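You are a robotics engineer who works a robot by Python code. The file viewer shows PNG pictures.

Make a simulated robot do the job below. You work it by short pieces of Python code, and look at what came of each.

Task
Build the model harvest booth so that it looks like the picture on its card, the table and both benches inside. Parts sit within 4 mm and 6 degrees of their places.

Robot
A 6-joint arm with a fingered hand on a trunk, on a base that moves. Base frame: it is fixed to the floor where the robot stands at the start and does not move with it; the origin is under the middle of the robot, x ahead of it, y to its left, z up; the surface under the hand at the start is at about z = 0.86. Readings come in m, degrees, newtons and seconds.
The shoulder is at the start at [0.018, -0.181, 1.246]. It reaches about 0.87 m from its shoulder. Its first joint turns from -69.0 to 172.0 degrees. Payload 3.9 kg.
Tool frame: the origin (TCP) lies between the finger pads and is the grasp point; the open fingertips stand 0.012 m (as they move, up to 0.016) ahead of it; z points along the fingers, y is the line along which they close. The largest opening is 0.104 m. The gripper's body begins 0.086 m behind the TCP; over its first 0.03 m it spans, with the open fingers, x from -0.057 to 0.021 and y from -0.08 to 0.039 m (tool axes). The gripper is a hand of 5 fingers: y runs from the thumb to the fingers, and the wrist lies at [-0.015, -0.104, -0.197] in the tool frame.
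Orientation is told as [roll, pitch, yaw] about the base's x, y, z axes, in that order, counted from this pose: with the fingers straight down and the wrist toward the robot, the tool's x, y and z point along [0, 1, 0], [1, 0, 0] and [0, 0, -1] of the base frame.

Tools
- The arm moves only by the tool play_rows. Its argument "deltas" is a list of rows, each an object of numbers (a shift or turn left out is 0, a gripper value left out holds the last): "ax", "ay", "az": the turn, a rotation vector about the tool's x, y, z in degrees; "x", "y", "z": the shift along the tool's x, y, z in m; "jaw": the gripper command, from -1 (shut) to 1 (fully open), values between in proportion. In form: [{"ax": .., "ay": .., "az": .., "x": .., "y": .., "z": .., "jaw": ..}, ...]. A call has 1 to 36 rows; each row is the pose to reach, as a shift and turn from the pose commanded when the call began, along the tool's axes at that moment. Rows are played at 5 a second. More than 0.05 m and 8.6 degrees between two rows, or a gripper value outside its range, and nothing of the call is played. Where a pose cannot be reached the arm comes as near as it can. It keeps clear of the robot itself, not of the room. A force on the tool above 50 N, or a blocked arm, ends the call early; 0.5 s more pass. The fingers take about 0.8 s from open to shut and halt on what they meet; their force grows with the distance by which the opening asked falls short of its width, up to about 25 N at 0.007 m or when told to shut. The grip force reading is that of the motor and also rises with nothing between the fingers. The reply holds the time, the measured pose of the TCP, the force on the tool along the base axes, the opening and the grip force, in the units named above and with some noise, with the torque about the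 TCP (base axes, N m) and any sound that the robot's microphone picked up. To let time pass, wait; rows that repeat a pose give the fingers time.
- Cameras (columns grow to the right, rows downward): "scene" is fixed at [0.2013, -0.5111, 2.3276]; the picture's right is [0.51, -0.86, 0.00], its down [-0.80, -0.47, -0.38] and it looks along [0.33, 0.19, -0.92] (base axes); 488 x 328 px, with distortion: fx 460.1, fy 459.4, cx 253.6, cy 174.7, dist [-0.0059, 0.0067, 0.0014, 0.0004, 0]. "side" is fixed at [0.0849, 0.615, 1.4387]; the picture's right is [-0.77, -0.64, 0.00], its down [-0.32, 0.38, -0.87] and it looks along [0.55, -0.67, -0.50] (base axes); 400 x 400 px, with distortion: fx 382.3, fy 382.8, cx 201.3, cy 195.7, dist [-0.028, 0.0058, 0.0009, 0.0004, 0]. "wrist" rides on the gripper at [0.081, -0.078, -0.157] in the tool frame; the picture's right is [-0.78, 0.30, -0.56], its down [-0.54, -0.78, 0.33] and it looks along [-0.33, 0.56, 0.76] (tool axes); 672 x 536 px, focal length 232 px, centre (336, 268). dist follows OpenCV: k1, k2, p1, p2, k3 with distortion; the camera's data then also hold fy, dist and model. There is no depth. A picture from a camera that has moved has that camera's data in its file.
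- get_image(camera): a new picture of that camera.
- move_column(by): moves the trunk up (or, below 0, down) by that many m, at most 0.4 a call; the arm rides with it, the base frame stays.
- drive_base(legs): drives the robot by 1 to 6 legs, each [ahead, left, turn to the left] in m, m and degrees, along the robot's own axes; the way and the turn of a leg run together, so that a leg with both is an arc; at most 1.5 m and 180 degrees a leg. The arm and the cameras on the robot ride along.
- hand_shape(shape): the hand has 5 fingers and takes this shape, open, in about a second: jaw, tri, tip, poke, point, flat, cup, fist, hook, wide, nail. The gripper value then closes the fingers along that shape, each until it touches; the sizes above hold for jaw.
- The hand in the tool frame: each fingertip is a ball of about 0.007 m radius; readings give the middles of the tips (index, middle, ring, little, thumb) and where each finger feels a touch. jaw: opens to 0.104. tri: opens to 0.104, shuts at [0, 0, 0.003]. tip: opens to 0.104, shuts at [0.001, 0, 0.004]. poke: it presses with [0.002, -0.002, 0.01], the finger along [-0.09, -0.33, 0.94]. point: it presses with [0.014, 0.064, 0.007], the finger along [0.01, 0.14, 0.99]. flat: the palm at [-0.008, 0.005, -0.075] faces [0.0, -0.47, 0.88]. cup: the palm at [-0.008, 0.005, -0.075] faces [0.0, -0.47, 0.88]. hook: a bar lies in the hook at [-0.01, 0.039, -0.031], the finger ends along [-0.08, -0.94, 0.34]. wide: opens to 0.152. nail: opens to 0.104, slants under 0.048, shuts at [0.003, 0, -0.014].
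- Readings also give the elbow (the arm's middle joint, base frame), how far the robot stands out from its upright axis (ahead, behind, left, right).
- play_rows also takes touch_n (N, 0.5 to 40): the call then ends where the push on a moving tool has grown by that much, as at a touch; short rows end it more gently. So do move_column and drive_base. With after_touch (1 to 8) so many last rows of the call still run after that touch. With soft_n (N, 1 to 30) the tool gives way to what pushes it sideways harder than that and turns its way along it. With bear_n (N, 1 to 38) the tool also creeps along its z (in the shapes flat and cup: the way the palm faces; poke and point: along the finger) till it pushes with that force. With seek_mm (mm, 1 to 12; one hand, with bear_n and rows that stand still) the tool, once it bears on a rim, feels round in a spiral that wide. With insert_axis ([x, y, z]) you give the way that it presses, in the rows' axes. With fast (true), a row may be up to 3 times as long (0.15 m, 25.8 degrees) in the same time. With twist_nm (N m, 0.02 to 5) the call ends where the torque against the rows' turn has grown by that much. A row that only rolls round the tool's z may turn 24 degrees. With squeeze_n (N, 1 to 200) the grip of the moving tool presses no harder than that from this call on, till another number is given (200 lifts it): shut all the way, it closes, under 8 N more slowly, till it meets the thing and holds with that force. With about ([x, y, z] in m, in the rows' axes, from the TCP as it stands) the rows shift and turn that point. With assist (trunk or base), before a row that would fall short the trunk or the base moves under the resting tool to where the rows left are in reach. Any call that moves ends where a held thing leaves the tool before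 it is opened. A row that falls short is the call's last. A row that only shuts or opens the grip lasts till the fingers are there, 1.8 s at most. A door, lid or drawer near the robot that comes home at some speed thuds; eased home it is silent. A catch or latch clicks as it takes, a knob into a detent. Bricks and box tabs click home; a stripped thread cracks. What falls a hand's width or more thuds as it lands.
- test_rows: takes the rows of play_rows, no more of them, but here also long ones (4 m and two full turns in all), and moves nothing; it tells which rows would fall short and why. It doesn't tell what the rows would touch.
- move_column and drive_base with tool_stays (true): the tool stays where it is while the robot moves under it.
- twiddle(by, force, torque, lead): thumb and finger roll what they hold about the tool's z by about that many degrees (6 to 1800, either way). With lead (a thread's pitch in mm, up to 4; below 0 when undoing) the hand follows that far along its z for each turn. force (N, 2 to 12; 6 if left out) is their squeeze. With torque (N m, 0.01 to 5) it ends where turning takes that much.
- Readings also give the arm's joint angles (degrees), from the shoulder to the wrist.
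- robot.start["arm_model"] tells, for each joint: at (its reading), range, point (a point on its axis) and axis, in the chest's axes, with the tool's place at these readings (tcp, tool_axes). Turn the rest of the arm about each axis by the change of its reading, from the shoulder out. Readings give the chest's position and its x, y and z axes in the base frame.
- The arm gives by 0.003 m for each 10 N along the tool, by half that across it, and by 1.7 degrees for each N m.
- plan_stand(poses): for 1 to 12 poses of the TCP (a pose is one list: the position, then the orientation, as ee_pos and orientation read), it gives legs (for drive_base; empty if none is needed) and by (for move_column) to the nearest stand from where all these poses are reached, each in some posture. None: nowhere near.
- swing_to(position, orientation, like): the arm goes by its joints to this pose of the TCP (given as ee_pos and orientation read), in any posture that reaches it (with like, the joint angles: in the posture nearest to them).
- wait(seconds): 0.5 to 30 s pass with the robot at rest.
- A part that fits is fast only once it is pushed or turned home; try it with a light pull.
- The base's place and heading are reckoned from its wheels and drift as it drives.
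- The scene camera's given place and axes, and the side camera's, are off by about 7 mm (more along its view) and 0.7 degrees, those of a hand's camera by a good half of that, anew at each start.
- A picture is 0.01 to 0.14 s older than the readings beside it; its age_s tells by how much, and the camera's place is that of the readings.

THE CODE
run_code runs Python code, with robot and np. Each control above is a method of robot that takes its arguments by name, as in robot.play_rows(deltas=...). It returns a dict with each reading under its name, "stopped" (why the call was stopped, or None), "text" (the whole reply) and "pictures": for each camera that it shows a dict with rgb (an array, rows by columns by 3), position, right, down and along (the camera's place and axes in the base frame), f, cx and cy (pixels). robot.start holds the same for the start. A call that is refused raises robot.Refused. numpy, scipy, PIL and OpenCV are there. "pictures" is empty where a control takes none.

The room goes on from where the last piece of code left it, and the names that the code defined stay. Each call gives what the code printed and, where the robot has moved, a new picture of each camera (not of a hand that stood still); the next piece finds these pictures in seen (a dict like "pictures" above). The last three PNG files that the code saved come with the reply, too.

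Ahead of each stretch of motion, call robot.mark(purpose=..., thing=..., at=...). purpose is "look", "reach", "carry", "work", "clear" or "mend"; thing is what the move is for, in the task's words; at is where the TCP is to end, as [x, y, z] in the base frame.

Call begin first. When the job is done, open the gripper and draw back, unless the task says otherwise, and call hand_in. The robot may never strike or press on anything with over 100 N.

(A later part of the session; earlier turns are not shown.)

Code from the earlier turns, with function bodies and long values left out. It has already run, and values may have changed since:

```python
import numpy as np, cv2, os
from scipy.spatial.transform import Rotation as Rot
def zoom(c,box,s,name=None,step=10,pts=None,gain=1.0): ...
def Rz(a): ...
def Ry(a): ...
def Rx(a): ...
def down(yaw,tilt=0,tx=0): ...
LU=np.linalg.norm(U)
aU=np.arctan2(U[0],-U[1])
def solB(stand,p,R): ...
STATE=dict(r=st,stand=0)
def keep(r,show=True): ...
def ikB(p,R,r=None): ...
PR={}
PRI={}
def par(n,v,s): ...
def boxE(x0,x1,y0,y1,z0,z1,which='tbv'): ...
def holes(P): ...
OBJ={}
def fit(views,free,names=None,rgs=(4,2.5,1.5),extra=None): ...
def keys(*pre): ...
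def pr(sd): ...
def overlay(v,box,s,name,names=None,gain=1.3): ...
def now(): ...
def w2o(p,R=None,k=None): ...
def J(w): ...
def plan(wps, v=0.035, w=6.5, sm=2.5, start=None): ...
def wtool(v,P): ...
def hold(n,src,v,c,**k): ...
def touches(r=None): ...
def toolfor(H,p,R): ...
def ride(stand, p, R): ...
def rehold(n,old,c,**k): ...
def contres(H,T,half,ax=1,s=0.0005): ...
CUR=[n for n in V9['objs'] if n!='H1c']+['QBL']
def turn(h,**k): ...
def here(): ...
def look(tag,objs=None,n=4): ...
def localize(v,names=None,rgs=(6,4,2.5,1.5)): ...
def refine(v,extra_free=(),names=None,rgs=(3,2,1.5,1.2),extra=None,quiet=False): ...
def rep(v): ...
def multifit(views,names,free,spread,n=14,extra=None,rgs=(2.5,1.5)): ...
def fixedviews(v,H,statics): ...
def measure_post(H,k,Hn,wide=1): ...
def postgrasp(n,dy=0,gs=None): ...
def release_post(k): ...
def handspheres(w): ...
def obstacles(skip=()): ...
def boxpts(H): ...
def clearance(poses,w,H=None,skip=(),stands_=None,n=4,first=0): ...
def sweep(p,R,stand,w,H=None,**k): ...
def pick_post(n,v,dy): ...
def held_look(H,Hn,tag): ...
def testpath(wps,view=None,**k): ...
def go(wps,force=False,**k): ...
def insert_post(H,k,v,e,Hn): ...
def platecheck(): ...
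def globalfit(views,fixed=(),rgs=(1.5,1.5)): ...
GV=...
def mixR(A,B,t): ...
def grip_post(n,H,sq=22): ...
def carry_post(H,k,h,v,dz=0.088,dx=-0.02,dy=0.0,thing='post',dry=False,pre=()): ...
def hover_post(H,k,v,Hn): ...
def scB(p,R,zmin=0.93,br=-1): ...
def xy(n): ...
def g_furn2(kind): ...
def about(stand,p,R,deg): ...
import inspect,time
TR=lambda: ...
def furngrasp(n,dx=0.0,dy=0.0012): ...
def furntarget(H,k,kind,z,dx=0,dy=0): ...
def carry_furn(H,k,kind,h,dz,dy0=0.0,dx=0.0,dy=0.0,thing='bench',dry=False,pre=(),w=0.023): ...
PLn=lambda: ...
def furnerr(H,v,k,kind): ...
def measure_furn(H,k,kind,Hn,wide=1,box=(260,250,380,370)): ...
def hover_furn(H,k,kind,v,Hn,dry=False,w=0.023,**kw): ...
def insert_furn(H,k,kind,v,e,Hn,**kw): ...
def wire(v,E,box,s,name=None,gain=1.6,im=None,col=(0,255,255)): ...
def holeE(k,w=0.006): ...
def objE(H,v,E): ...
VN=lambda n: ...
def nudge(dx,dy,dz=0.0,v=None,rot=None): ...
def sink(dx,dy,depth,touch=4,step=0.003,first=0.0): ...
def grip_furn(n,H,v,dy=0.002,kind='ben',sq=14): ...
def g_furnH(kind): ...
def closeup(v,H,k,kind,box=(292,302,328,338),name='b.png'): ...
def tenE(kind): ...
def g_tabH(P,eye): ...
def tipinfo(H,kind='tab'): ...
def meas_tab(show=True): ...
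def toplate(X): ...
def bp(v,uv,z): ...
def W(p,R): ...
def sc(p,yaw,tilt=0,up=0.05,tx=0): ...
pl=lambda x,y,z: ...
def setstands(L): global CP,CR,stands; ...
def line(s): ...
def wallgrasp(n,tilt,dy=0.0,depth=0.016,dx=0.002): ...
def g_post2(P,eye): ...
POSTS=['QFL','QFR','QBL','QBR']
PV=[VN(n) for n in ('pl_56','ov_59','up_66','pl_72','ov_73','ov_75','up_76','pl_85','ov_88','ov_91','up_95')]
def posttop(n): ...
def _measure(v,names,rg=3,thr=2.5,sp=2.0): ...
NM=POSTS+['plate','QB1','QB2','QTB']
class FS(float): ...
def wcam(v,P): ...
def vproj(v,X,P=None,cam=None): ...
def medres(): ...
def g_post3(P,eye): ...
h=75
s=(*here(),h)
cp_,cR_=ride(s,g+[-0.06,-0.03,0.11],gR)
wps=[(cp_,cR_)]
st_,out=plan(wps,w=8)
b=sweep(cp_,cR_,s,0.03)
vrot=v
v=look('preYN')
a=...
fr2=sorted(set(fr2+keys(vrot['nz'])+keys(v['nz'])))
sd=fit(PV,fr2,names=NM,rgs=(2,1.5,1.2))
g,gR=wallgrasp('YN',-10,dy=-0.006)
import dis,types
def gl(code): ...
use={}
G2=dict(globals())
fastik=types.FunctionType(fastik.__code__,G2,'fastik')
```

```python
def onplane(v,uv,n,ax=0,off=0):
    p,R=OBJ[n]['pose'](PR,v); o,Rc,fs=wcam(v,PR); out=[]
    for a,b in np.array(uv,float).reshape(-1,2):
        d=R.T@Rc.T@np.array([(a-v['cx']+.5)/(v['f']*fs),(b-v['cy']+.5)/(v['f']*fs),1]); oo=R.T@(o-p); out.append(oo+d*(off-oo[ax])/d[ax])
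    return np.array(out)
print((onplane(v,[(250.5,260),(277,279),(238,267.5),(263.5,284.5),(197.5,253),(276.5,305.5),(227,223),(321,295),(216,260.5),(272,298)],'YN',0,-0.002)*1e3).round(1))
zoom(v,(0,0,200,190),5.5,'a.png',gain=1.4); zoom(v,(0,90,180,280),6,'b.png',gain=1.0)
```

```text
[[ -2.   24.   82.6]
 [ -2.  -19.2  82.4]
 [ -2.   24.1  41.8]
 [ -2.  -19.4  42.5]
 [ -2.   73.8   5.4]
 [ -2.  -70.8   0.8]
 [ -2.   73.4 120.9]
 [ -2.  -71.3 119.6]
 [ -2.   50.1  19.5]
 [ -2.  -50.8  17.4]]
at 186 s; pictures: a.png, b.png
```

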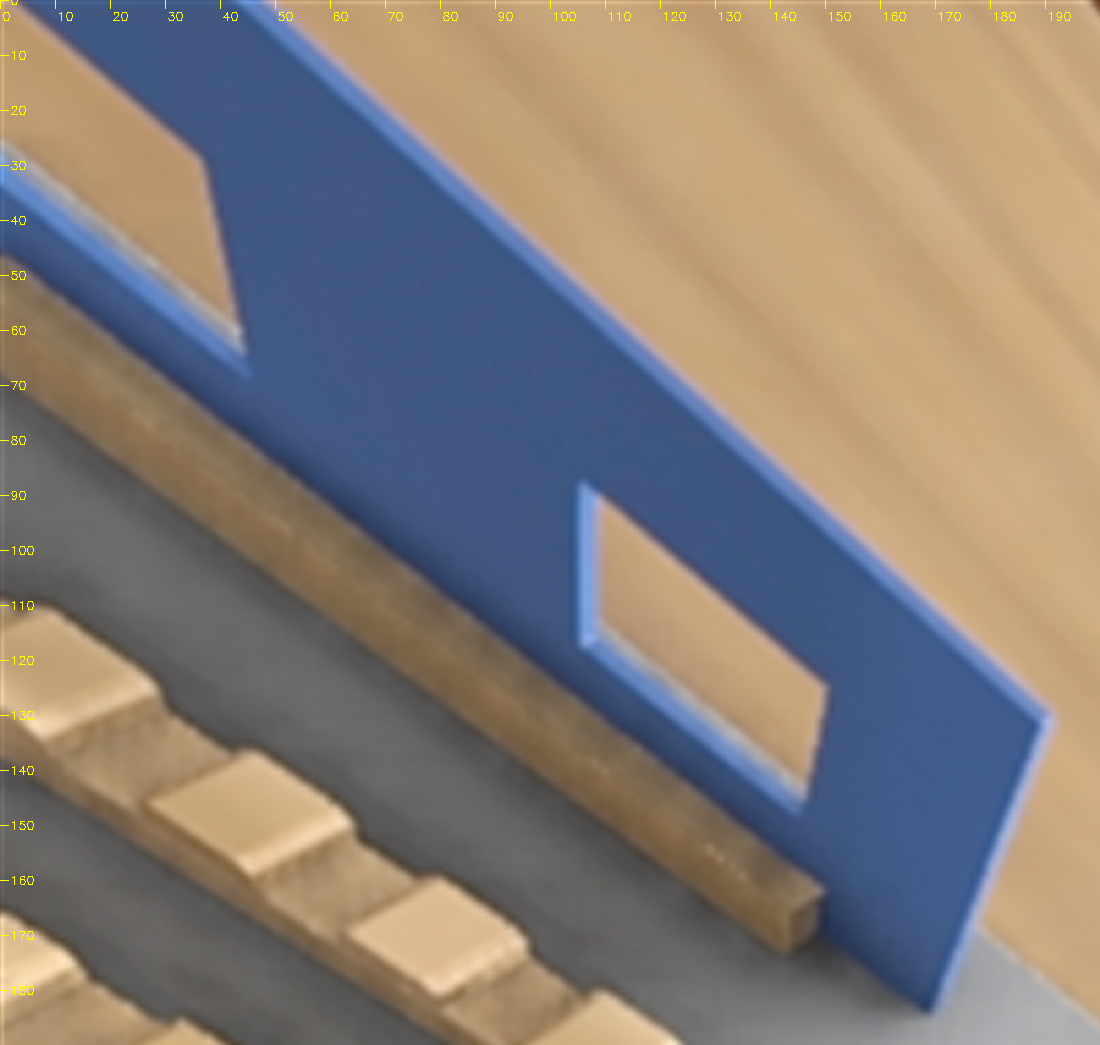

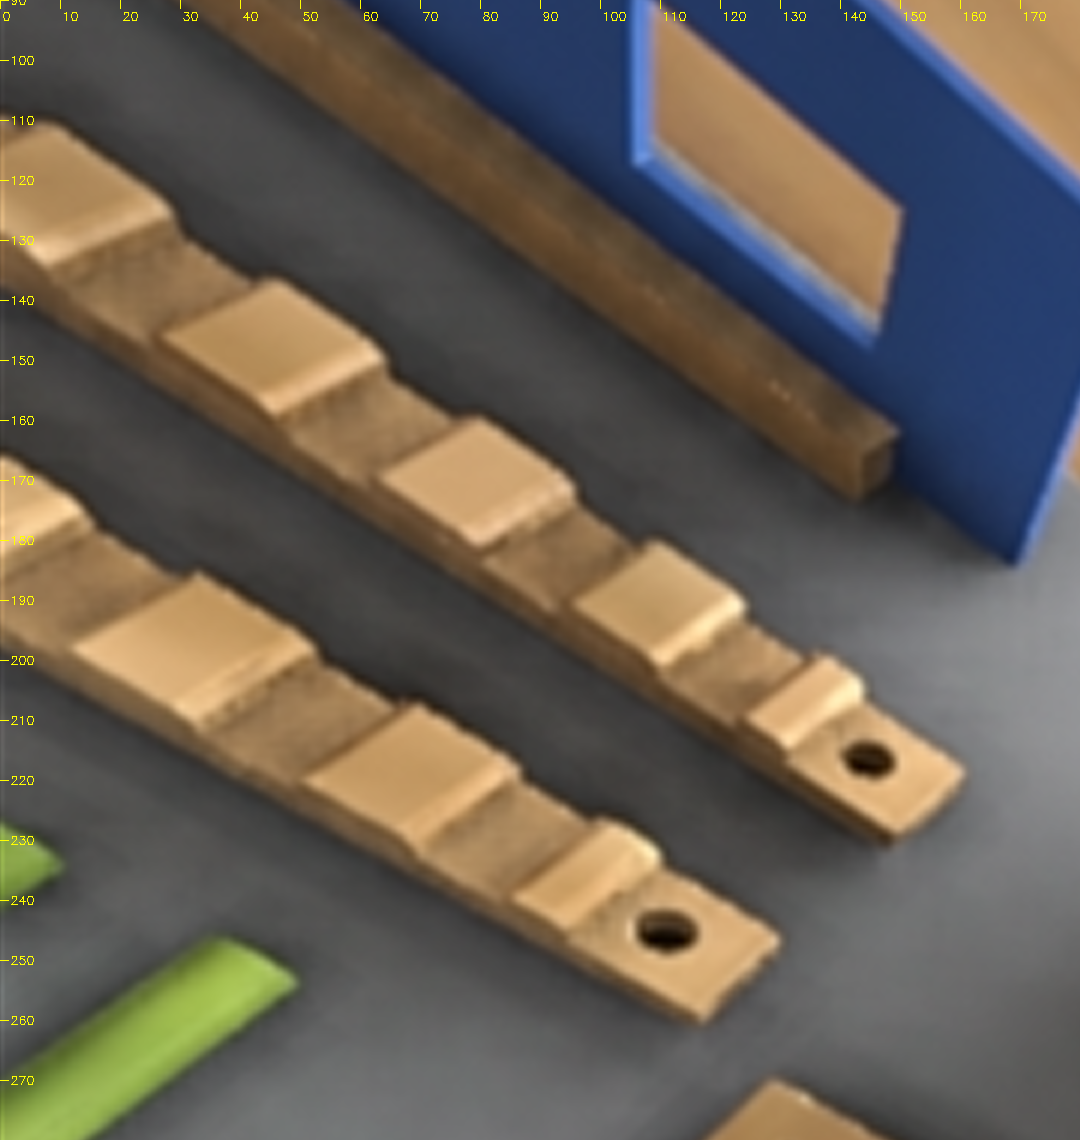

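```python
print((onplane(v,[(105,87),(150.5,125),(105,117.5),(145.5,148.5),(37,29),(45.5,69),(169.5,184.5),(190,131)],'BW',0,-0.002)*1e3).round(1))
par('win.w',0.044,0.003); par('win.z0',0.041,0.004); par('win.z1',0.081,0.004); par('winb.c',0.052,0.004); par('winb.w',0.044,0.003); par('win.y',0,0.002)
def g_wall2(kind,bottom=False):
    def g(P,eye):
        l,H,t=P[kind+'.L']/2,P['wall.H'],P['wall.T']/2; z0,z1=P['win.z0'],P['win.z1']
        cs=[P['win.y']] if kind=='yel' else [-P['winb.c'],P['winb.c']]; w=P['win.w' if kind=='yel' else 'winb.w']/2
        E=boxE(-t,t,-l,l,0,H,'tv'+('b' if bottom else '')); B=[(-t,t,-l,l,0,z0),(-t,t,-l,l,z1,H)]; ys=[-l]
        for c in cs:
            for x in(-t,t): E+=[[(x,c-w,z),(x,c+w,z)] for z in(z0,z1)]+[[(x,y,z0),(x,y,z1)] for y in(c-w,c+w)]
            ys+=[c-w,c+w]
        ys.append(l); B+=[(-t,t,ys[i],ys[i+1],z0-0.001,z1+0.001) for i in range(0,len(ys),2)]
        return E,B
    return g
OBJ['YN']['g']=OBJ['YF']['g']=g_wall2('yel'); OBJ['BW']['g']=g_wall2('blue')
for n in ('YN','YF','BW'):
    par(n+'.lean',0,0.7)
    OBJ[n]['pose']=(lambda n: lambda P,v=None:(np.array([P[n+'.x'],P[n+'.y'],P['z.tray']]),Rz(P[n+'.h'])@Ry(P[n+'.lean'])))(n)
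print([x['name'] for x in GV], PRI['wall.H'],PRI['wall.T'],PRI['yel.L'],PRI['blue.L'])
```

```text
[[  -2.   -29.2   82.7]
 [  -2.   -73.5   83.1]
 [  -2.   -28.8   37.5]
 [  -2.   -73.    39.1]
 [  -2.    25.1   83.7]
 [  -2.    25.6   40. ]
 [  -2.  -109.     4. ]
 [  -2.  -109.1  120.3]]
['S0', 'D0', 'start', 'afterdrive', 'pre1', 'at1b', 'at1c', 'carry1', 'pl1', 'pl1b', 'rel1_1', 'pre2_3', 'hov_4', 'pl2_7', 'ov_8', 'ov_9', 'ov_12', 'rel_15', 'pre3_16', 'hov_17', 'pl3_19', 'pl3_20', 'ov_21', 'ov_24', 'ov_27', 'ov_30', 'rel_33', 'ret1_2', 'ret_36', 'pre4_37', 'car_40', 'pl4_41', 'ov_42', 'rel_48', 'ret_49', 'preB1_50', 'car_55', 'up_66', 'hov_68', 'low_69', 'car_71', 'up_76', 'hov_78', 'low_79', 'car_82', 'ov_91', 'up_95', 'rot_96', 'preYN_97'] (0.12, 0.003) (0.003, 0.0002) (0.148, 0.003) (0.218, 0.003)
at 186 s; pictures: none, as the robot has not moved
```

```python
TV=[VN(n) for n in ('pre2_3','pre3_16','pre4_37','preB1_50','hov_52','car_55','pl_56','hov_68','low_69','car_71','preTB_77','hov_78','low_79','car_82','preYN_97')]
PRI['wall.T']=(0.004,0.001); PR['winb.c']=0.05; PRI['winb.c']=(0.05,0.004)
for x in TV:
    for a in 'xyz': PRI[x['nz']+'.r'+a]=(0,0.25); PRI[x['nz']+'.'+a]=(0,0.002)
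LS=['L%d'%i for i in range(7)]
TN=['YN','YF','BW','tray','plate','QFL','QBL','TB','B2','B1','QB1']+LS
fw=sum([keys(x['nz']) for x in TV],[])+keys('YN')+keys('YF')+keys('BW')+['yel.L','blue.L','wall.H','wall.T','win.w','win.z0','win.z1','winb.c','winb.w','win.y']+keys('tray')+sum([keys(n) for n in LS],[])+['pole.L','pole.d','z.pole','z.tray']+keys('TB')+keys('B1')+keys('B2')
t0=time.time(); sd=fit(TV,fw,names=TN,rgs=(3,2,1.5,1.2)); print(time.time()-t0)
pr({k:s_ for k,s_ in sd.items() if k[:2]!='v_'})
for x in TV: rep(x)
overlay(v,(0,0,350,320),3.3,'a.png'); overlay(VN('hov_78'),(180,40,500,536),2.3,'b.png')
```

```text
27.867505073547363
YN.x 775.79±0.35; YN.y -56.12±0.20; YN.h 13.70±0.11; YN.lean -157.50±203.00; YF.x 834.15±0.49; YF.y -41.93±0.25; YF.h 13.68±0.16; YF.lean -109.53±285.95; BW.x 771.84±0.38; BW.y 215.49±0.46; BW.h 13.74±0.12; BW.lean -470.83±208.14; yel.L 146.44±0.20; blue.L 216.46±0.76; wall.H 118.64±0.29; wall.T 4.52±0.10; win.w 44.02±0.26; win.z0 37.55±0.38; win.z1 82.03±0.30; winb.c 49.97±0.24; winb.w 44.69±0.39; win.y -0.12±0.16; tray.Lx 420.66±0.57; tray.Ly 529.90±0.51; tray.rw 11.43±0.06; tray.rh 7.11±0.27; tray.x 626.89±0.32; tray.y 51.19±0.31; tray.h 13.60±0.03; L0.x 538.50±0.40; L0.y 71.26±0.30; L0.h 13.61±0.11; L1.x 531.57±0.41; L1.y 100.62±0.34; L1.h 13.62±0.13; L2.x 524.25±0.46; L2.y 129.76±0.38; L2.h 13.69±0.14; L3.x 517.46±0.47; L3.y 158.97±0.41; L3.h 13.65±0.16; L4.x 509.81±0.51; L4.y 187.81±0.45; L4.h 13.66±0.17; L5.x 502.85±0.54; L5.y 217.11±0.49; L5.h 13.65±0.20; L6.x 496.10±0.56; L6.y 246.36±0.53; L6.h 13.88±0.20; pole.L 221.10±0.40; pole.d 12.87±0.08; z.pole 874.46±0.23; z.tray 868.00±0.21; TB.x 687.58±0.17; TB.y -54.90±0.15; TB.h 13.67±0.06; B1.x 668.99±0.23; B1.y 20.75±0.19; B1.h 13.65±0.16; B2.x 706.00±0.17; B2.y -131.05±0.14; B2.h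 13.76±0.09
   res P2:294/1.30 P3:345/1.34 P4:388/1.25 YN:184/0.29 YF:72/0.43 tray:278/0.32 TB:48/0.29 B2:82/0.24 B1:47/0.42
   res P3:281/1.08 P4:392/0.91 YN:143/0.46 YF:89/0.22 BW:54/0.47 tray:257/0.31 TB:59/0.24 B2:98/0.24
   res P4:289/0.70 YN:9/0.51 BW:23/0.50 tray:264/0.18 B2:79/0.25
   res YN:167/0.14 YF:119/0.13 BW:71/0.42 tray:111/0.15 TB:201/0.23 B1:111/0.22
   res YN:243/0.17 YF:32/0.14 BW:155/0.18 tray:144/0.18 TB:231/0.12 B2:65/0.33 B1:105/0.26
   res HB2:86/0.60 YN:265/0.14 YF:212/0.13 BW:15/0.30 tray:230/0.15 TB:89/0.15 B2:132/0.18
   res HB2:84/0.76 QFR:65/0.23 QBR:11/0.10 YN:163/0.24 YF:131/0.29 BW:139/0.30 tray:266/0.25 plate:166/0.08 QFL:67/0.07 TB:91/0.17 B2:78/0.25
   res YN:69/0.31 YF:62/0.26 BW:226/0.23 tray:259/0.22 TB:95/0.33 B2:97/0.19
   res YN:130/0.23 YF:82/0.21 BW:250/0.22 tray:257/0.21 TB:91/0.80 B2:113/0.20
   res HC2:62/0.30 YF:35/0.21 BW:107/0.28 tray:236/0.22 plate:82/0.07 QFL:78/0.32 QBL:94/0.32 TB:2/0.38 QB1:209/0.37
   res YN:186/0.20 YF:145/0.25 BW:45/0.39 tray:274/0.22 TB:58/0.20
   res YN:163/0.18 YF:56/0.14 BW:169/0.24 tray:231/0.17 TB:124/0.44
   res YN:166/0.18 YF:11/0.06 BW:231/0.20 tray:207/0.18 TB:142/0.45
   res HT2:61/0.56 YN:97/0.13 YF:121/0.18 BW:33/0.22 tray:255/0.23 plate:45/0.08 QFL:127/0.11
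   res QBR:103/0.49 QB2:35/0.40 QTB:130/0.15 YN:223/0.09 YF:225/0.16 BW:304/0.25 tray:95/0.12 plate:157/0.09 QFL:113/0.16 QBL:97/0.13 QB1:103/0.14
at 186 s; pictures: a.png, b.png
```

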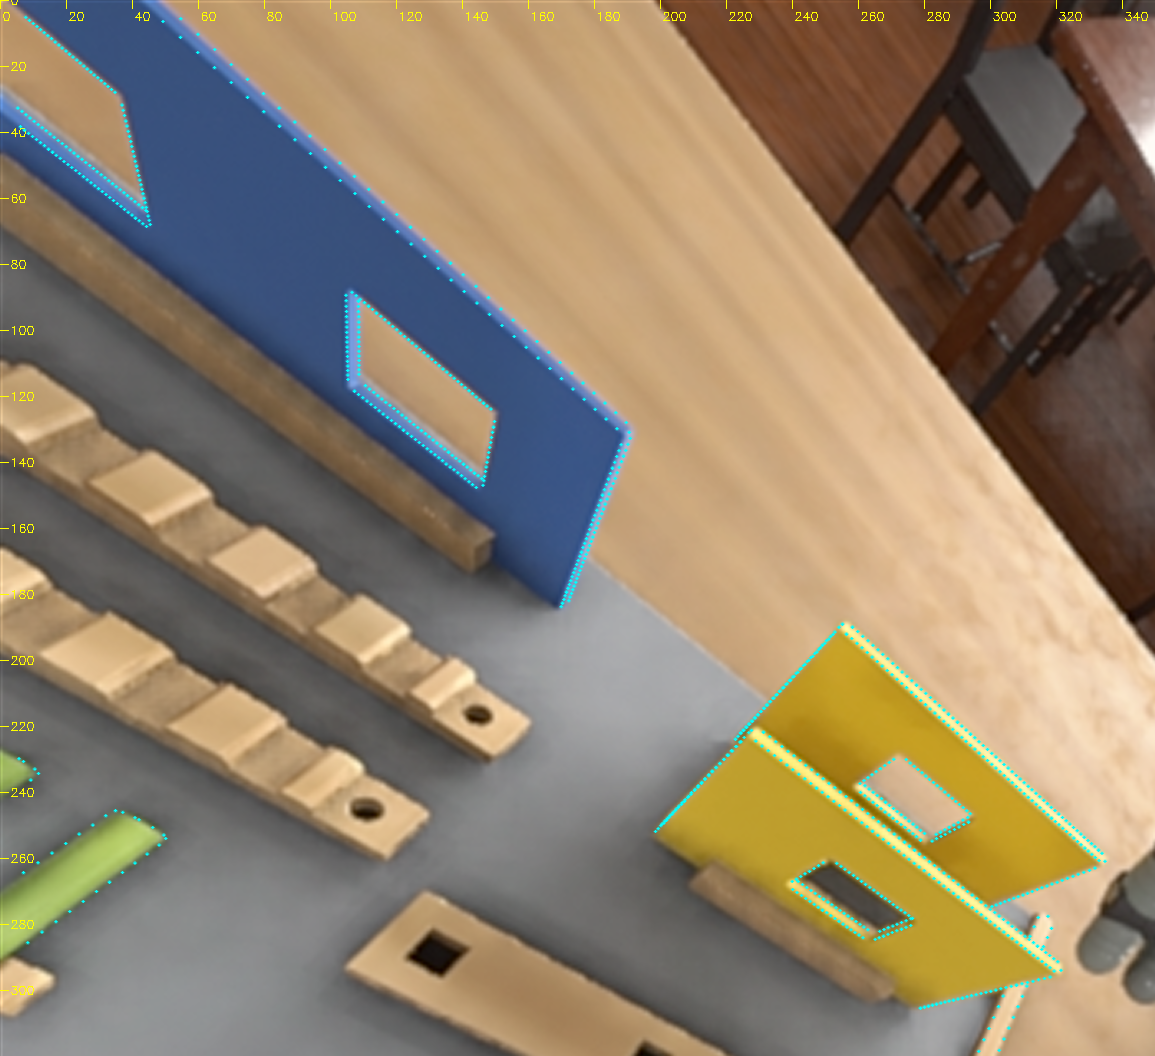

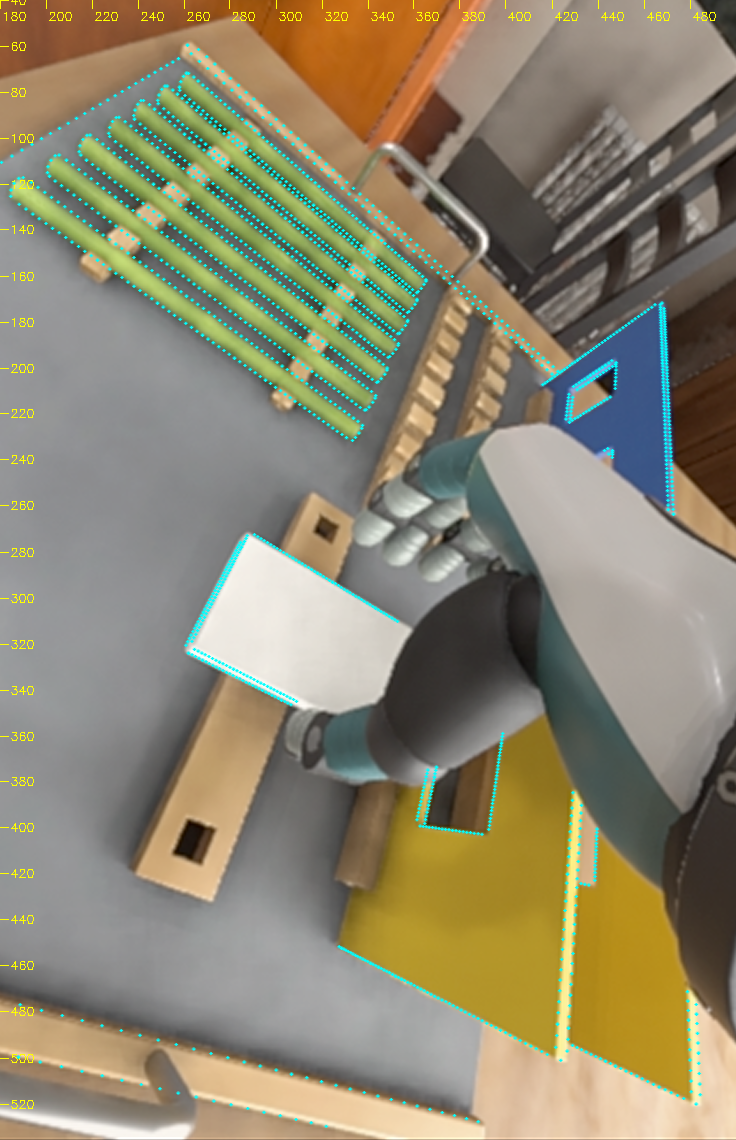

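```python
PR['wall.T']=0.0042
TRn=lambda: [n for n in CUR if n[0] in 'LY' or n in('tray','BW','plate','QFL','QBL','QB1','QTB')]
g,gR=wallgrasp('YN',-10,dy=-0.006,dx=0.0015)
wps=[(g+[-0.006,-0.003,0.07],gR),(g+[0,0,0.04],gR,0.02)]
st_,out=plan(wps+[(g,gR)]); a=clearance(out,0.026,skip=('YN',),n=4); clearance(out,0.026,n=2); assert a>0.008
r=go(wps,view=v)
def hovcheck(n,free=('x','y','h','lean')):
    v=look('hov'); refine(v,names=[m for m in TRn() if m!=n],rgs=(4,3,2,1.5),quiet=True); 
    refine(v,extra_free=[n+'.'+a for a in free],names=TRn()); GV.append(v); return v
v=hovcheck('YN',('lean',))
p,R=wtool(v,PR); a,B=OBJ['YN']['pose'](PR); print('wall top in tool',(R.T@(a+B@[0,0,PR['wall.H']]-p)*1e3).round(1)); print(np.array(r['fingertips']))
overlay(v,(160,170,420,430),4.3,'a.png')
```

```text
clear: hand-YF 16mm@6, hand-tray 90mm@6, hand-tabletop 95mm@6, hand-handleR 120mm@6
   clear: hand-YN 8mm@5, hand-YF 16mm@6
rows 6 err 0.0000 sv 0.068 margin 15 maxdq 9 elbowz 1.128 W1z 1.174 qend [ 43.  27.  54. -14. -80.  44.]
  t 188.1 stop:  F [0.0, 0.4, -0.7] w 0.0265 gf 0.0 miss [ 2.3 -1.1 -0.2] [-0.05  0.14 -0.08] []
hov_98 dp [-1.6  0.2 -0. ] dr [ 0.09 -0.15  0.05]
hov_98 dp [-1.6  0.2 -0. ] dr [ 0.08 -0.15  0.05]
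YN.lean -162.00±80.74
   res plate:82/0.10 YN:198/0.16 YF:213/0.34 BW:281/0.27 tray:62/0.20 QBL:132/0.11 QB1:110/0.14 QTB:69/0.26
wall top in tool [11.  -2.1 22.2]
[[ 0.0059  0.0203  0.0034]
 [-0.0105  0.0206  0.0038]
 [-0.0273  0.0207  0.0014]
 [-0.0427  0.0226 -0.0111]
 [-0.0001 -0.0212  0.0029]]
at 188 s; pictures: scene, wrist, side, a.png
```

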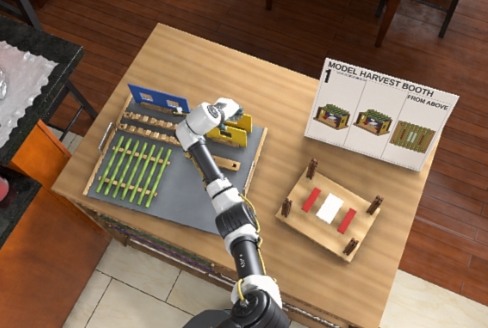

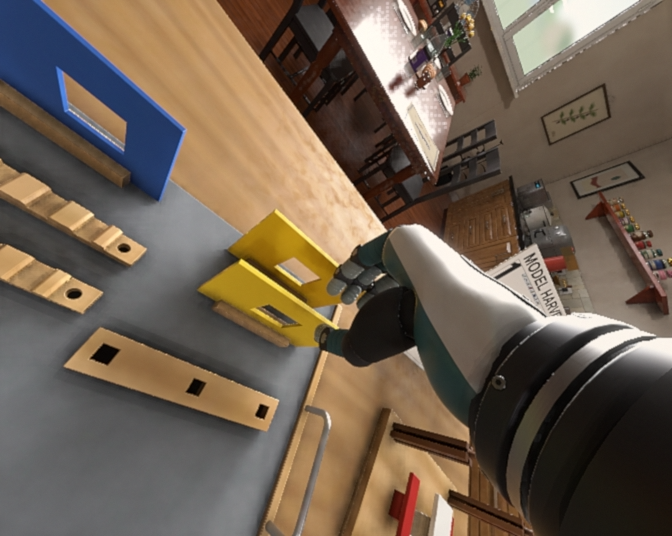

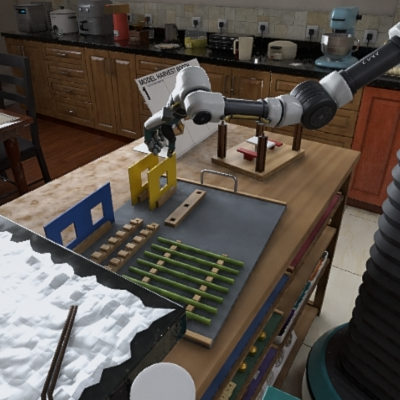

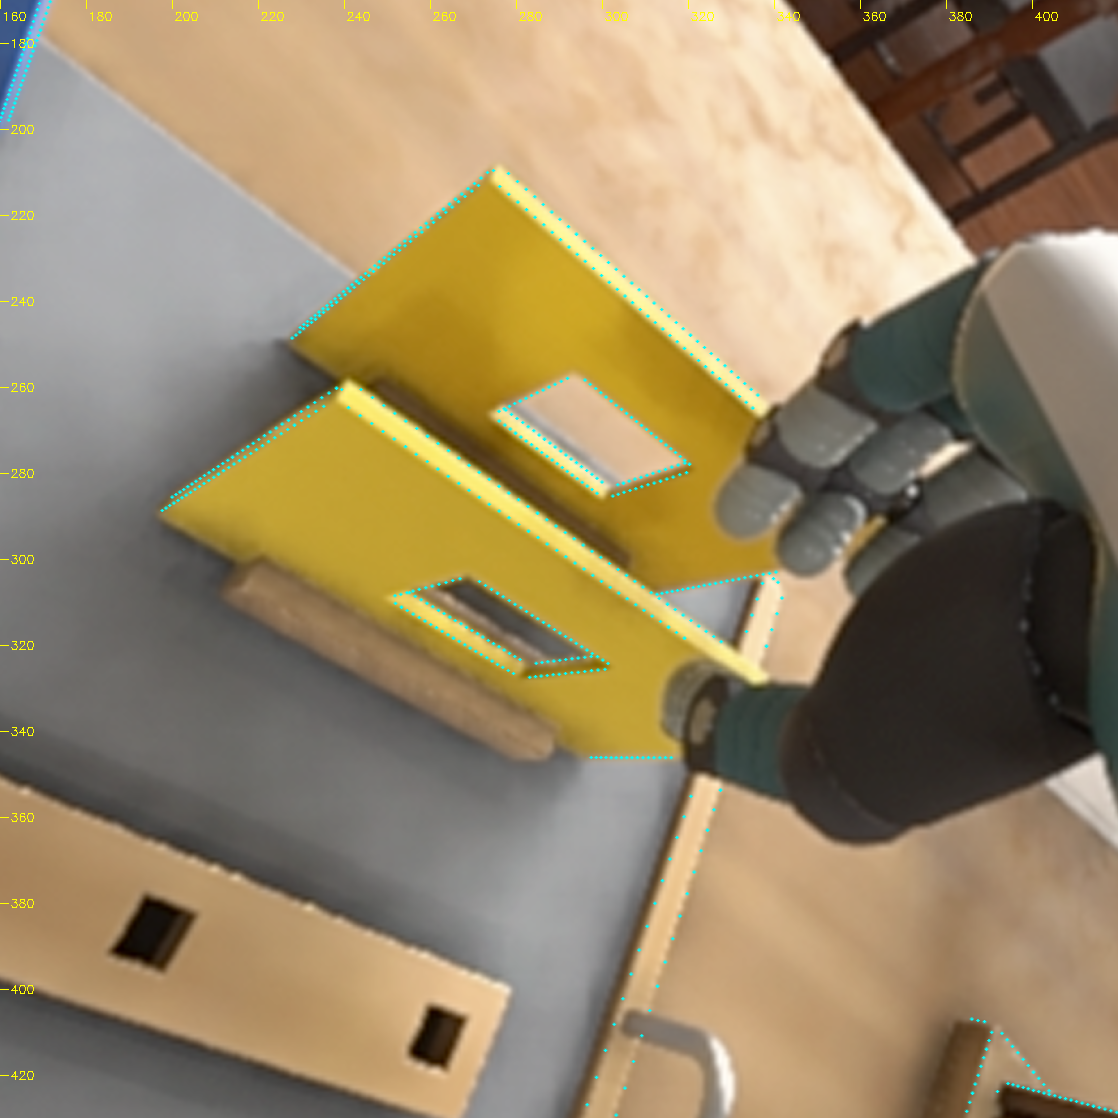

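```python
def wallgrasp(n,tilt,dy=0.0,depth=0.016,dx=0.0015):
    p,R=OBJ[n]['pose'](PR); g=p+R@[dx,dy,PR['wall.H']-depth]
    return w2o(g,down(PR[n+'.h'],tilt))
def grip_wall(n,H,v,tilt,dy,kind='yel',sq=14):
    g,gR=wallgrasp(n,tilt,dy=dy)
    r=go([(g+[0,0,0.034],gR,0.006),(g,gR,0.005)],sm=1,view=v,touch_n=3)
    print(touches()); assert r['stopped'] is None
    v=look('low'); refine(v,names=TRn(),quiet=True); p,R=wtool(v,PR); a,B=OBJ[n]['pose'](PR); e=R.T@(a+B@[0,dy,PR['wall.H']-0.016]-p); print('part in tool',(e*1e3).round(1)); GV.append(v)
    c=dict(jaw=-1,y=float(np.clip(e[1]+0.0015,-0.003,0.003)))
    r=keep(robot.play_rows(deltas=[c,c,c],squeeze_n=sq),False); STATE['pred']=None; T=touches(); print('grip',r['gripper_width'],r['grasp_force'],r['ft_force'],r['torque'],T); print(np.array(r['fingertips']))
    CUR.remove(n); v=look('grip'); refine(v,names=TRn(),quiet=True)
    hold(H,n,v,np.array([0,dy,PR['wall.H']-0.02])); v['objs'].append(H)
    multifit([v],[H],keys(H),dict(x=.001,y=.0015,z=.0007,rx=1,ry=.5,rz=1.5),extra=contres(H,T,0,ax=0)); rep(v)
    overlay(v,(190,220,400,390),5.3,'a.png',names=[H],gain=1.2); return v
v=grip_wall('YN','HW',v,-10,-0.006)
```

```text
rows 9 err 0.0001 sv 0.063 margin 35 maxdq 1 elbowz 1.144 W1z 1.133 qend [ 42.  25.  49. -15. -74.  46.]
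  t 190.2 stop:  F [0.3, -0.2, -0.2] w 0.0265 gf 0.0 miss [-0.  -0.2  0.5] [-0.03  0.09 -0.1 ] []
[None, None, None, None, None]
low_99 dp [-0.6  1.3  0.6] dr [ 0.07 -0.14  0.1 ]
part in tool [-1.  -1.1  1.3]
grip 0.0001 14.2 [-0.1, 0.1, 0.8] [-0.03, 0.02, 0.14] [[0.0055, 0.0025, 0.0039], [-0.0101, 0.0027, 0.0036], [-0.0285, 0.0015, -0.0004], [-0.0426, 0.0013, -0.0072], [-0.0005, -0.0034, 0.0032]]
[[ 0.0056  0.0069  0.0037]
 [-0.0101  0.0072  0.0042]
 [-0.0275  0.0069  0.0002]
 [-0.0433  0.0042 -0.0122]
 [ 0.0002 -0.0076  0.0031]]
grip_100 dp [-0.6  1.2  0.6] dr [ 0.09 -0.14  0.1 ]
   score 4.75 HW.x -0.33±0.12; HW.rx 0.27±0.13; HW.y 0.22±0.29; HW.ry 0.10±0.15; HW.z 0.79±0.62; HW.rz 0.77±0.18
   res plate:80/0.12 YF:190/0.28 BW:328/0.21 tray:46/0.18 QBL:104/0.11 QB1:94/0.14 QTB:49/0.33 HW:177/0.12
at 192 s; pictures: scene, wrist, side, a.png
```

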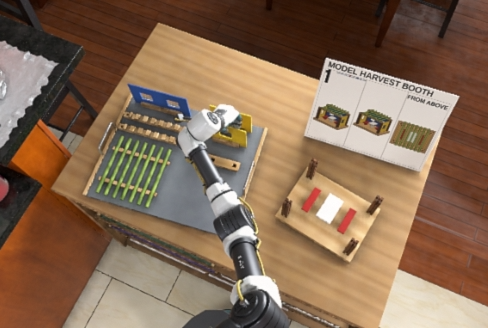

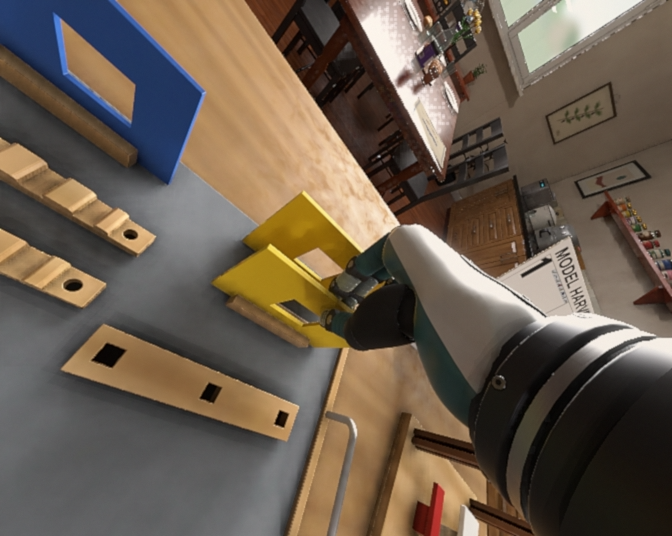

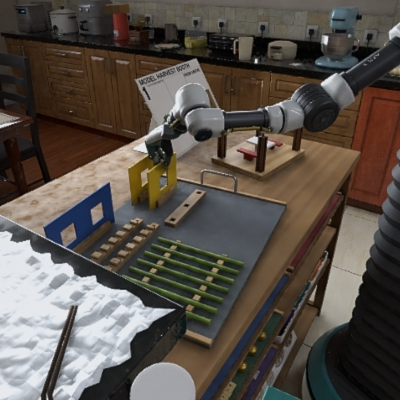

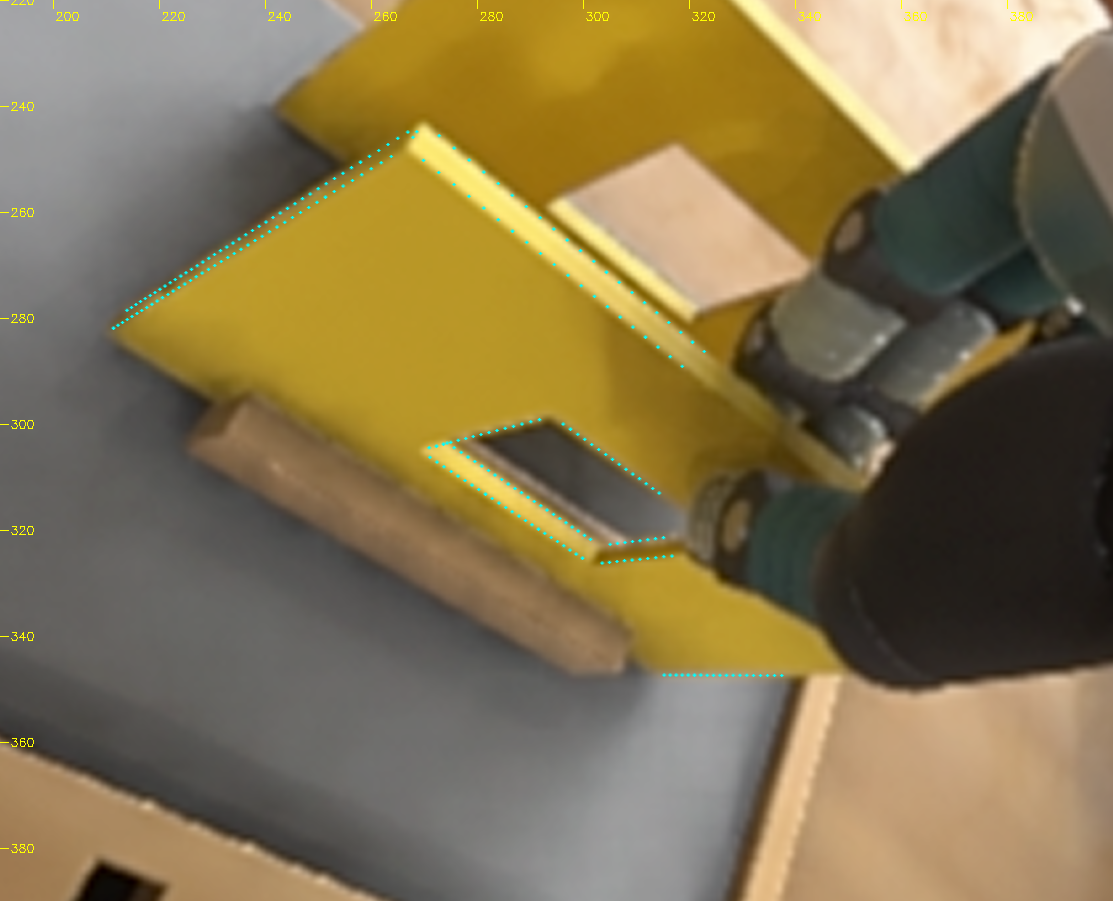

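```python
WALLPOS={'R':((0,-1),-90),'L':((0,1),-90),'B':((1,0),0)}
def wallframe(k):
    # ideal wall frame from the two posts' tops: origin on the plate, local y towards the camera's end
    a,b={'R':('QFR','QBR'),'L':('QFL','QBL'),'B':('QBL','QBR')}[k]; A,B_=posttop(a),posttop(b); y=(A-B_)*[1,1,0]; y/=np.linalg.norm(y)
    q,Q=OBJ['plate']['pose'](PR); return q+Q@((A+B_)/2*[1,1,0]),Q@np.c_[np.cross(y,[0,0,1]),y,[0,0,1]]
def walltarget(H,k,z,pitch=0,dx=0,dy=0):
    p,R=wallframe(k); return w2o(*toolfor(H,p+R@[dx,dy,z],R@Rx(pitch)))
rehold('HWp','HW',np.array([0,-0.006,0.099])); PR['HWp.rz']=4; OBJ['HWp']['g']=g_wall2('yel',True)
for h in (18,21,24,27,30):
    s=(*here(),h); print(h,solB(s,*walltarget('HWp','R',0)),'\n   ',solB(s,*walltarget('HWp','R',0.16)))
def carry_wall(H,k,h,dz,thing,dry=False,back=0.04,twist=3,w=7):
    stand=(*here(),h); pp,RR=walltarget(H,k,dz); cp_,cR_=ride(stand,pp,RR); p0,R0=now()
    R1=Rz(twist)@R0; wps=[(p0+[0,0,0.028],R1,0.008),(p0+[-back,-0.25*back,0.10],mixR(R1,cR_,0.08)),(cp_,cR_)]
    st_,out=plan(wps,w=w); a=clearance(out,0.004,H,first=4); b=sweep(cp_,cR_,stand,0.004,H); ok=testpath(wps,w=w)
    if dry: return
    assert min(a,b)>0.012 and ok
    robot.mark(purpose='carry',thing=thing,at=walltarget(H,k,0)[0].tolist())
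    r=go(wps,w=w); print(touches()); assert r['stopped'] is None and touches()[4] is not None
    u=look('car'); GV.append(u); return u
carry_wall('HWp','R',24,0.16,'near yellow wall',dry=True)
```

```text
18 (array([ 32.531 ,  29.4774,   0.    ,  79.0065,  60.4976, -94.3854, -74.2231]), np.float64(0.07777763759435954), np.float64(20.614584543781746)) 
    (array([  45.2332,   33.961 ,    0.    ,   88.2878,   67.4697, -109.7151,  -59.0341]), np.float64(0.07457650698098683), np.float64(5.284891322752571))
21 (array([ 28.3301,  34.9541,   0.    ,  82.2436,  65.2599, -91.5507, -71.5783]), np.float64(0.07575768851991159), np.float64(23.44931024284044)) 
    (array([  41.3274,   40.6313,    0.    ,   91.2233,   72.8997, -106.2596,  -56.4417]), np.float64(0.06953320852194089), np.float64(8.740367851307568))
24 (array([ 23.5433,  40.9346,   0.    ,  85.1915,  70.4375, -87.6646, -69.1025]), np.float64(0.07182929405995303), np.float64(27.33543847771209)) 
    (array([  36.6025,   48.1658,    0.    ,   93.8766,   78.849 , -101.4163,  -54.2254]), np.float64(0.062352963122930906), np.float64(13.58366242399751))
27 (array([ 17.9475,  47.5532,   0.    ,  87.8488,  76.1577, -82.5047, -66.9186]), np.float64(0.06595154116030674), np.float64(32.49531316065821)) 
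    (array([ 30.558 ,  56.9897,   0.    ,  96.228 ,  85.6574, -94.6396, -52.624 ]), np.float64(0.05246192146577839), np.float64(20.36042071146842))
30 (array([ 11.1883,  55.059 ,   0.    ,  90.1901,  82.7068, -75.7132, -65.2385]), np.float64(0.05795046626520795), np.float64(39.28678141386008)) 
    (array([ 21.9881,  68.2359,   0.    ,  98.1941,  94.3843, -84.6175, -52.2227]), np.float64(0.03833902444069279), np.float64(30.38245575997125))
   clear: held-tray 39mm@4, held-tabletop 44mm@4, hand-YF 50mm@4, held-YF 62mm@4
   base gap 0.032   clear: held-QBR 27mm@24, held-QFR 27mm@24, held-QBL 28mm@15, held-QFL 30mm@13
rows 25 err 0.0001 sv 0.054 margin 13 maxdq 9 elbowz 1.127 W1z 1.136 qend [  37.   48.   93.   79. -102.  -55.]
   test: every row is in reach
at 192 s; pictures: scene, wrist, side
```

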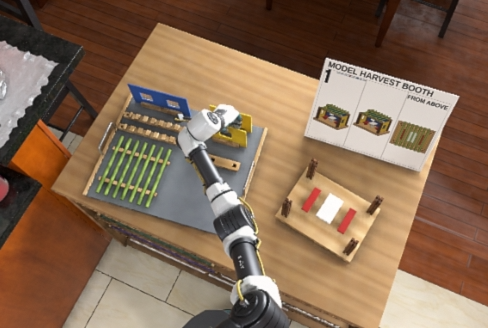

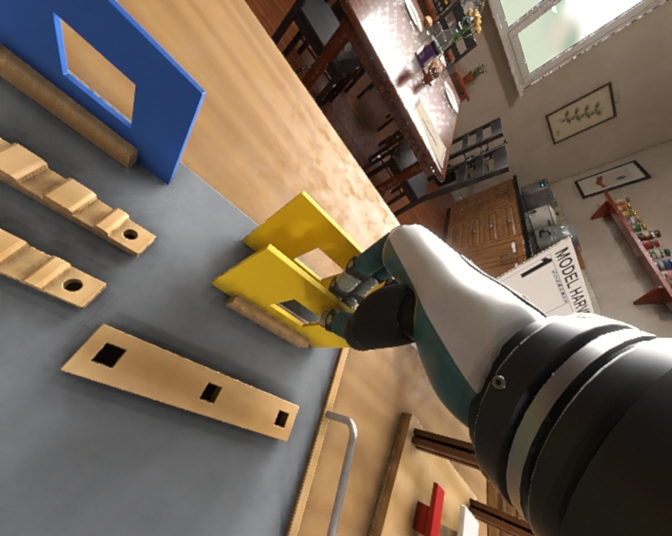

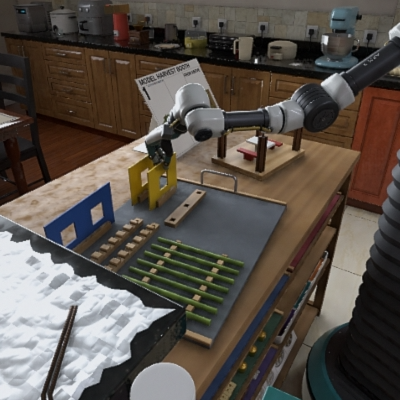

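```python
u=carry_wall('HWp','R',23,0.16,'near yellow wall')
WC=np.array([0,-0.006,0.099])
def heldwall(v,H,Hn,wide=1,n=20):
    rehold(Hn,H,WC,sp=0.002,sr=4*wide); v['objs']=[m for m in v['objs'] if m[0]!='H']+[Hn]
    multifit([v],[Hn],keys(Hn),dict(x=.0005,y=.0007,z=.0005,rx=2*wide,ry=1*wide,rz=2*wide),n=n,extra=contres(Hn,touches(),0,ax=0),rgs=(3,2,1.5)); rep(v)
refine(u,names=['tray','YF','BW','plate']+LS,quiet=True)
heldwall(u,'HWp','HW2',wide=1.5,n=30); overlay(u,(190,220,400,390),5.3,'a.png',names=['HW2'],gain=1.2)
```

```text
clear: held-tray 40mm@4, held-tabletop 45mm@4, hand-YF 50mm@4, held-YF 63mm@4
   base gap 0.032   clear: held-QBR 27mm@24, held-QFR 27mm@24, held-QBL 29mm@15, held-QFL 29mm@13
rows 25 err 0.0001 sv 0.057 margin 12 maxdq 9 elbowz 1.126 W1z 1.136 qend [  39.   46.   92.   77. -103.  -56.]
   test: every row is in reach
rows 25 err 0.0001 sv 0.057 margin 12 maxdq 9 elbowz 1.126 W1z 1.136 qend [  39.   46.   92.   77. -103.  -56.]
  t 197.5 stop:  F [-0.3, -0.2, 0.0] w 0.0001 gf 14.2 miss [-0.1 -1.  -0.3] [-0.24 -0.15 -0.16] []
[[0.0055, 0.0029, 0.004], [-0.01, 0.001, 0.0028], [-0.0272, -0.0019, -0.0003], None, [-0.0004, -0.0021, 0.002]]
car_101 dp [-2.8  2.   0.5] dr [0.   0.07 0.12]
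   score 5.13 HW2.x -0.11±0.18; HW2.rx 1.39±0.12; HW2.y 0.93±0.29; HW2.ry -1.92±0.20; HW2.z 0.27±0.49; HW2.rz 4.58±0.11
   res tray:187/0.19 YF:179/0.17 BW:199/0.45 HW2:254/0.22
at 197 s; pictures: scene, wrist, side, a.png
```

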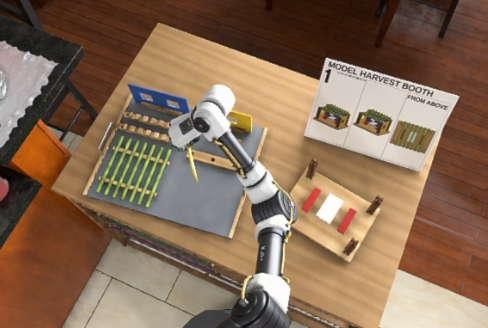

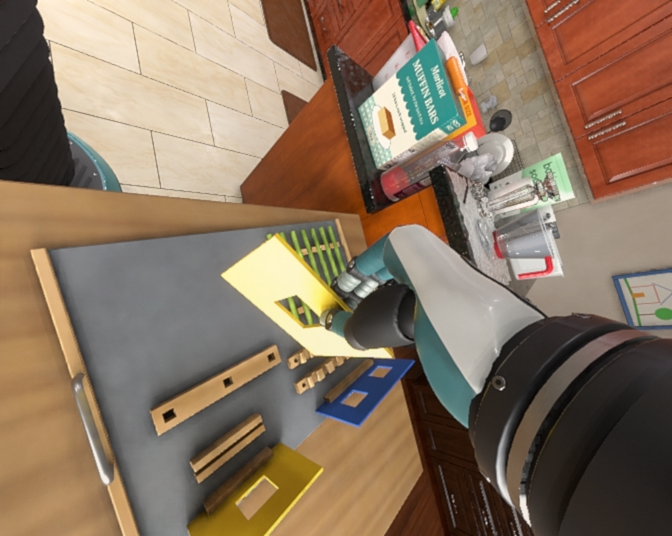

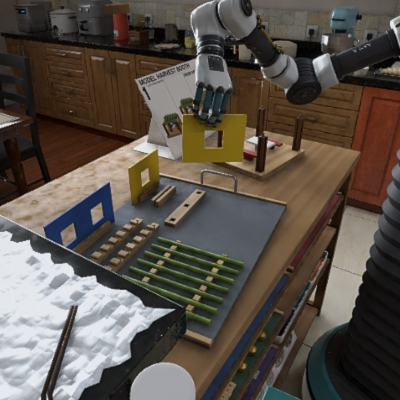

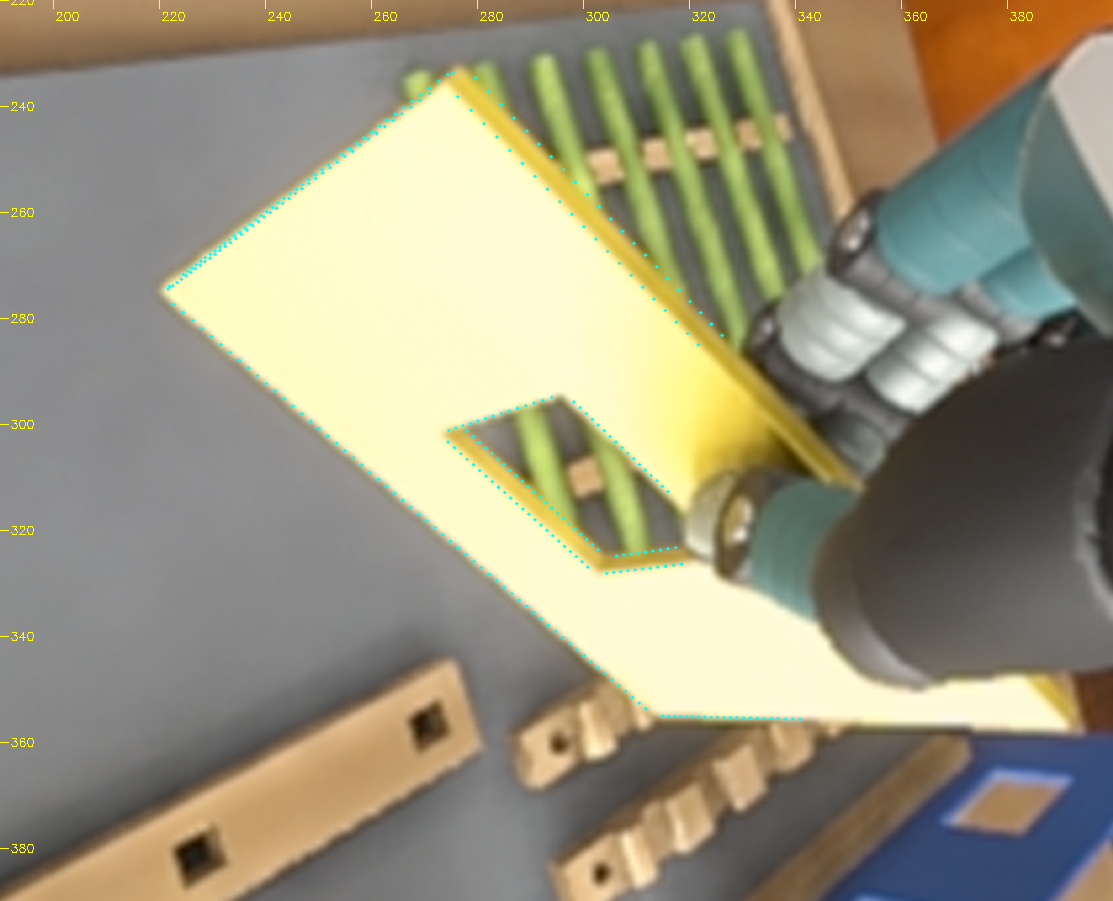

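```python
p0,R0=now(); s=(*here(),23); b=sweep(p0,R0,s,0.004,'HW2'); print(solB(s,*walltarget('HW2','R',0)),solB(s,*walltarget('HW2','R',0.135))); assert b>0.015
turn(23)
PLn=lambda:[n for n in CUR if n[0]=='Q' or n in('plate','tray')]
v=look('pl',CUR+['HW2']); localize(v,PLn())
for a in 'xyz': PRI[v['nz']+'.r'+a]=(0,0.3)
refine(v,names=[n for n in PLn() if n!='tray'])
heldwall(v,'HW2','HW3',wide=0.5,n=8)
def wallerr(H,v,k,kind='yel'):
    p,R=OBJ[H]['pose'](PR,v); q,Q=wallframe(k); l=PR[kind+'.L']/2; out=[]
    pa,pb={'R':('QFR','QBR'),'L':('QFL','QBL'),'B':('QBL','QBR')}[k]
    for e_,n in ((1,pa),(-1,pb)):
        c=Q.T@(p+R@[0,e_*l,0]-q); a,B=OBJ[n]['pose'](PR); t=Q.T@(a+B@[0,0,PR['post.L']]-q)
        gb=Q.T@(-e_*Q[:,1]*PR['post.c']/2); d=c-t; out.append(np.array([d[0],-e_*d[1]-PR['post.c']/2,d[2]]))
    rot=np.degrees(Rot.from_matrix(Q.T@R).as_rotvec())
    print('near (lat,endgap,h)',(out[0]*1e3).round(2),'far',(out[1]*1e3).round(2),'pitch,lean,yaw',rot.round(2)); return out,rot
wallerr('HW3',v,'R'); overlay(v,(160,190,420,430),4.3,'a.png',gain=1.2)
```

```text
base gap 0.032   clear: held-QFR 25mm@24, held-QFL 27mm@13, held-QBR 28mm@24, held-QBL 30mm@15
(array([ 29.0711,  37.8486,   0.    ,  78.9409,  69.8267, -94.033 , -75.2553]), np.float64(0.06971599151024284), np.float64(20.966954897479653)) (array([  38.7707,   43.5974,    0.    ,   87.7679,   77.1727, -105.359 ,  -61.5659]), np.float64(0.06645725542801657), np.float64(9.641023652889118))
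stopped: None | clock=200.1 ee_pos=[0.7122, -0.6062, 1.1433] orient=[-10.0, 0.9, 91.6] ft_for=[-0.2, -0.5, 0.1] torque=[0.0, 0.0, 0.0] grippe=0.0001 grasp_=13.9 joint=[39.2, 44.9, 0.0, 92.6, 75.8, -104.0, -54.7] robot=[0.0917, -0.4441, 23.5]
    touch: [[0.0062, 0.0032, 0.0043], [-0.011, 0.0008, 0.0039], [-0.0269, -0.0023, -0.0009], -, [-0.0012, -0.0023, 0.0025]]
st17.x -2.16±1.15; st17.y 14.38±1.02; st17.h 1.18±0.10; v_pl_102.z -0.69±0.26
   res plate:182/0.20 tray:292/0.34 QBL:61/0.31 QBR:58/0.42 QFL:77/0.13 QFR:65/0.33 QB1:18/0.14 QB2:73/0.55 QTB:3/0.47
pl_102 dp [-0.1  0.5 -0.5] dr [-0.11 -0.03 -0.03]
   res tray:292/0.49 plate:182/0.16 QBL:49/0.16 QBR:55/0.42 QFL:77/0.13 QFR:65/0.33 QB1:18/0.15 QB2:73/0.50 QTB:3/0.47
   score 4.25 HW3.x -0.72±0.19; HW3.rx -0.08±0.12; HW3.y -0.31±0.28; HW3.ry 0.23±0.18; HW3.z 0.63±0.50; HW3.rz -1.34±0.10
   res tray:292/0.49 plate:182/0.16 QBL:49/0.16 QBR:55/0.42 QFL:77/0.13 QFR:65/0.33 QB1:18/0.15 QB2:73/0.50 QTB:3/0.47 HW3:255/0.16
near (lat,endgap,h) [10.68  3.82 33.79] far [ 2.95 -3.05 37.57] pitch,lean,yaw [-1.64  0.87 -3.04]
at 200 s; pictures: scene, wrist, side, a.png
```

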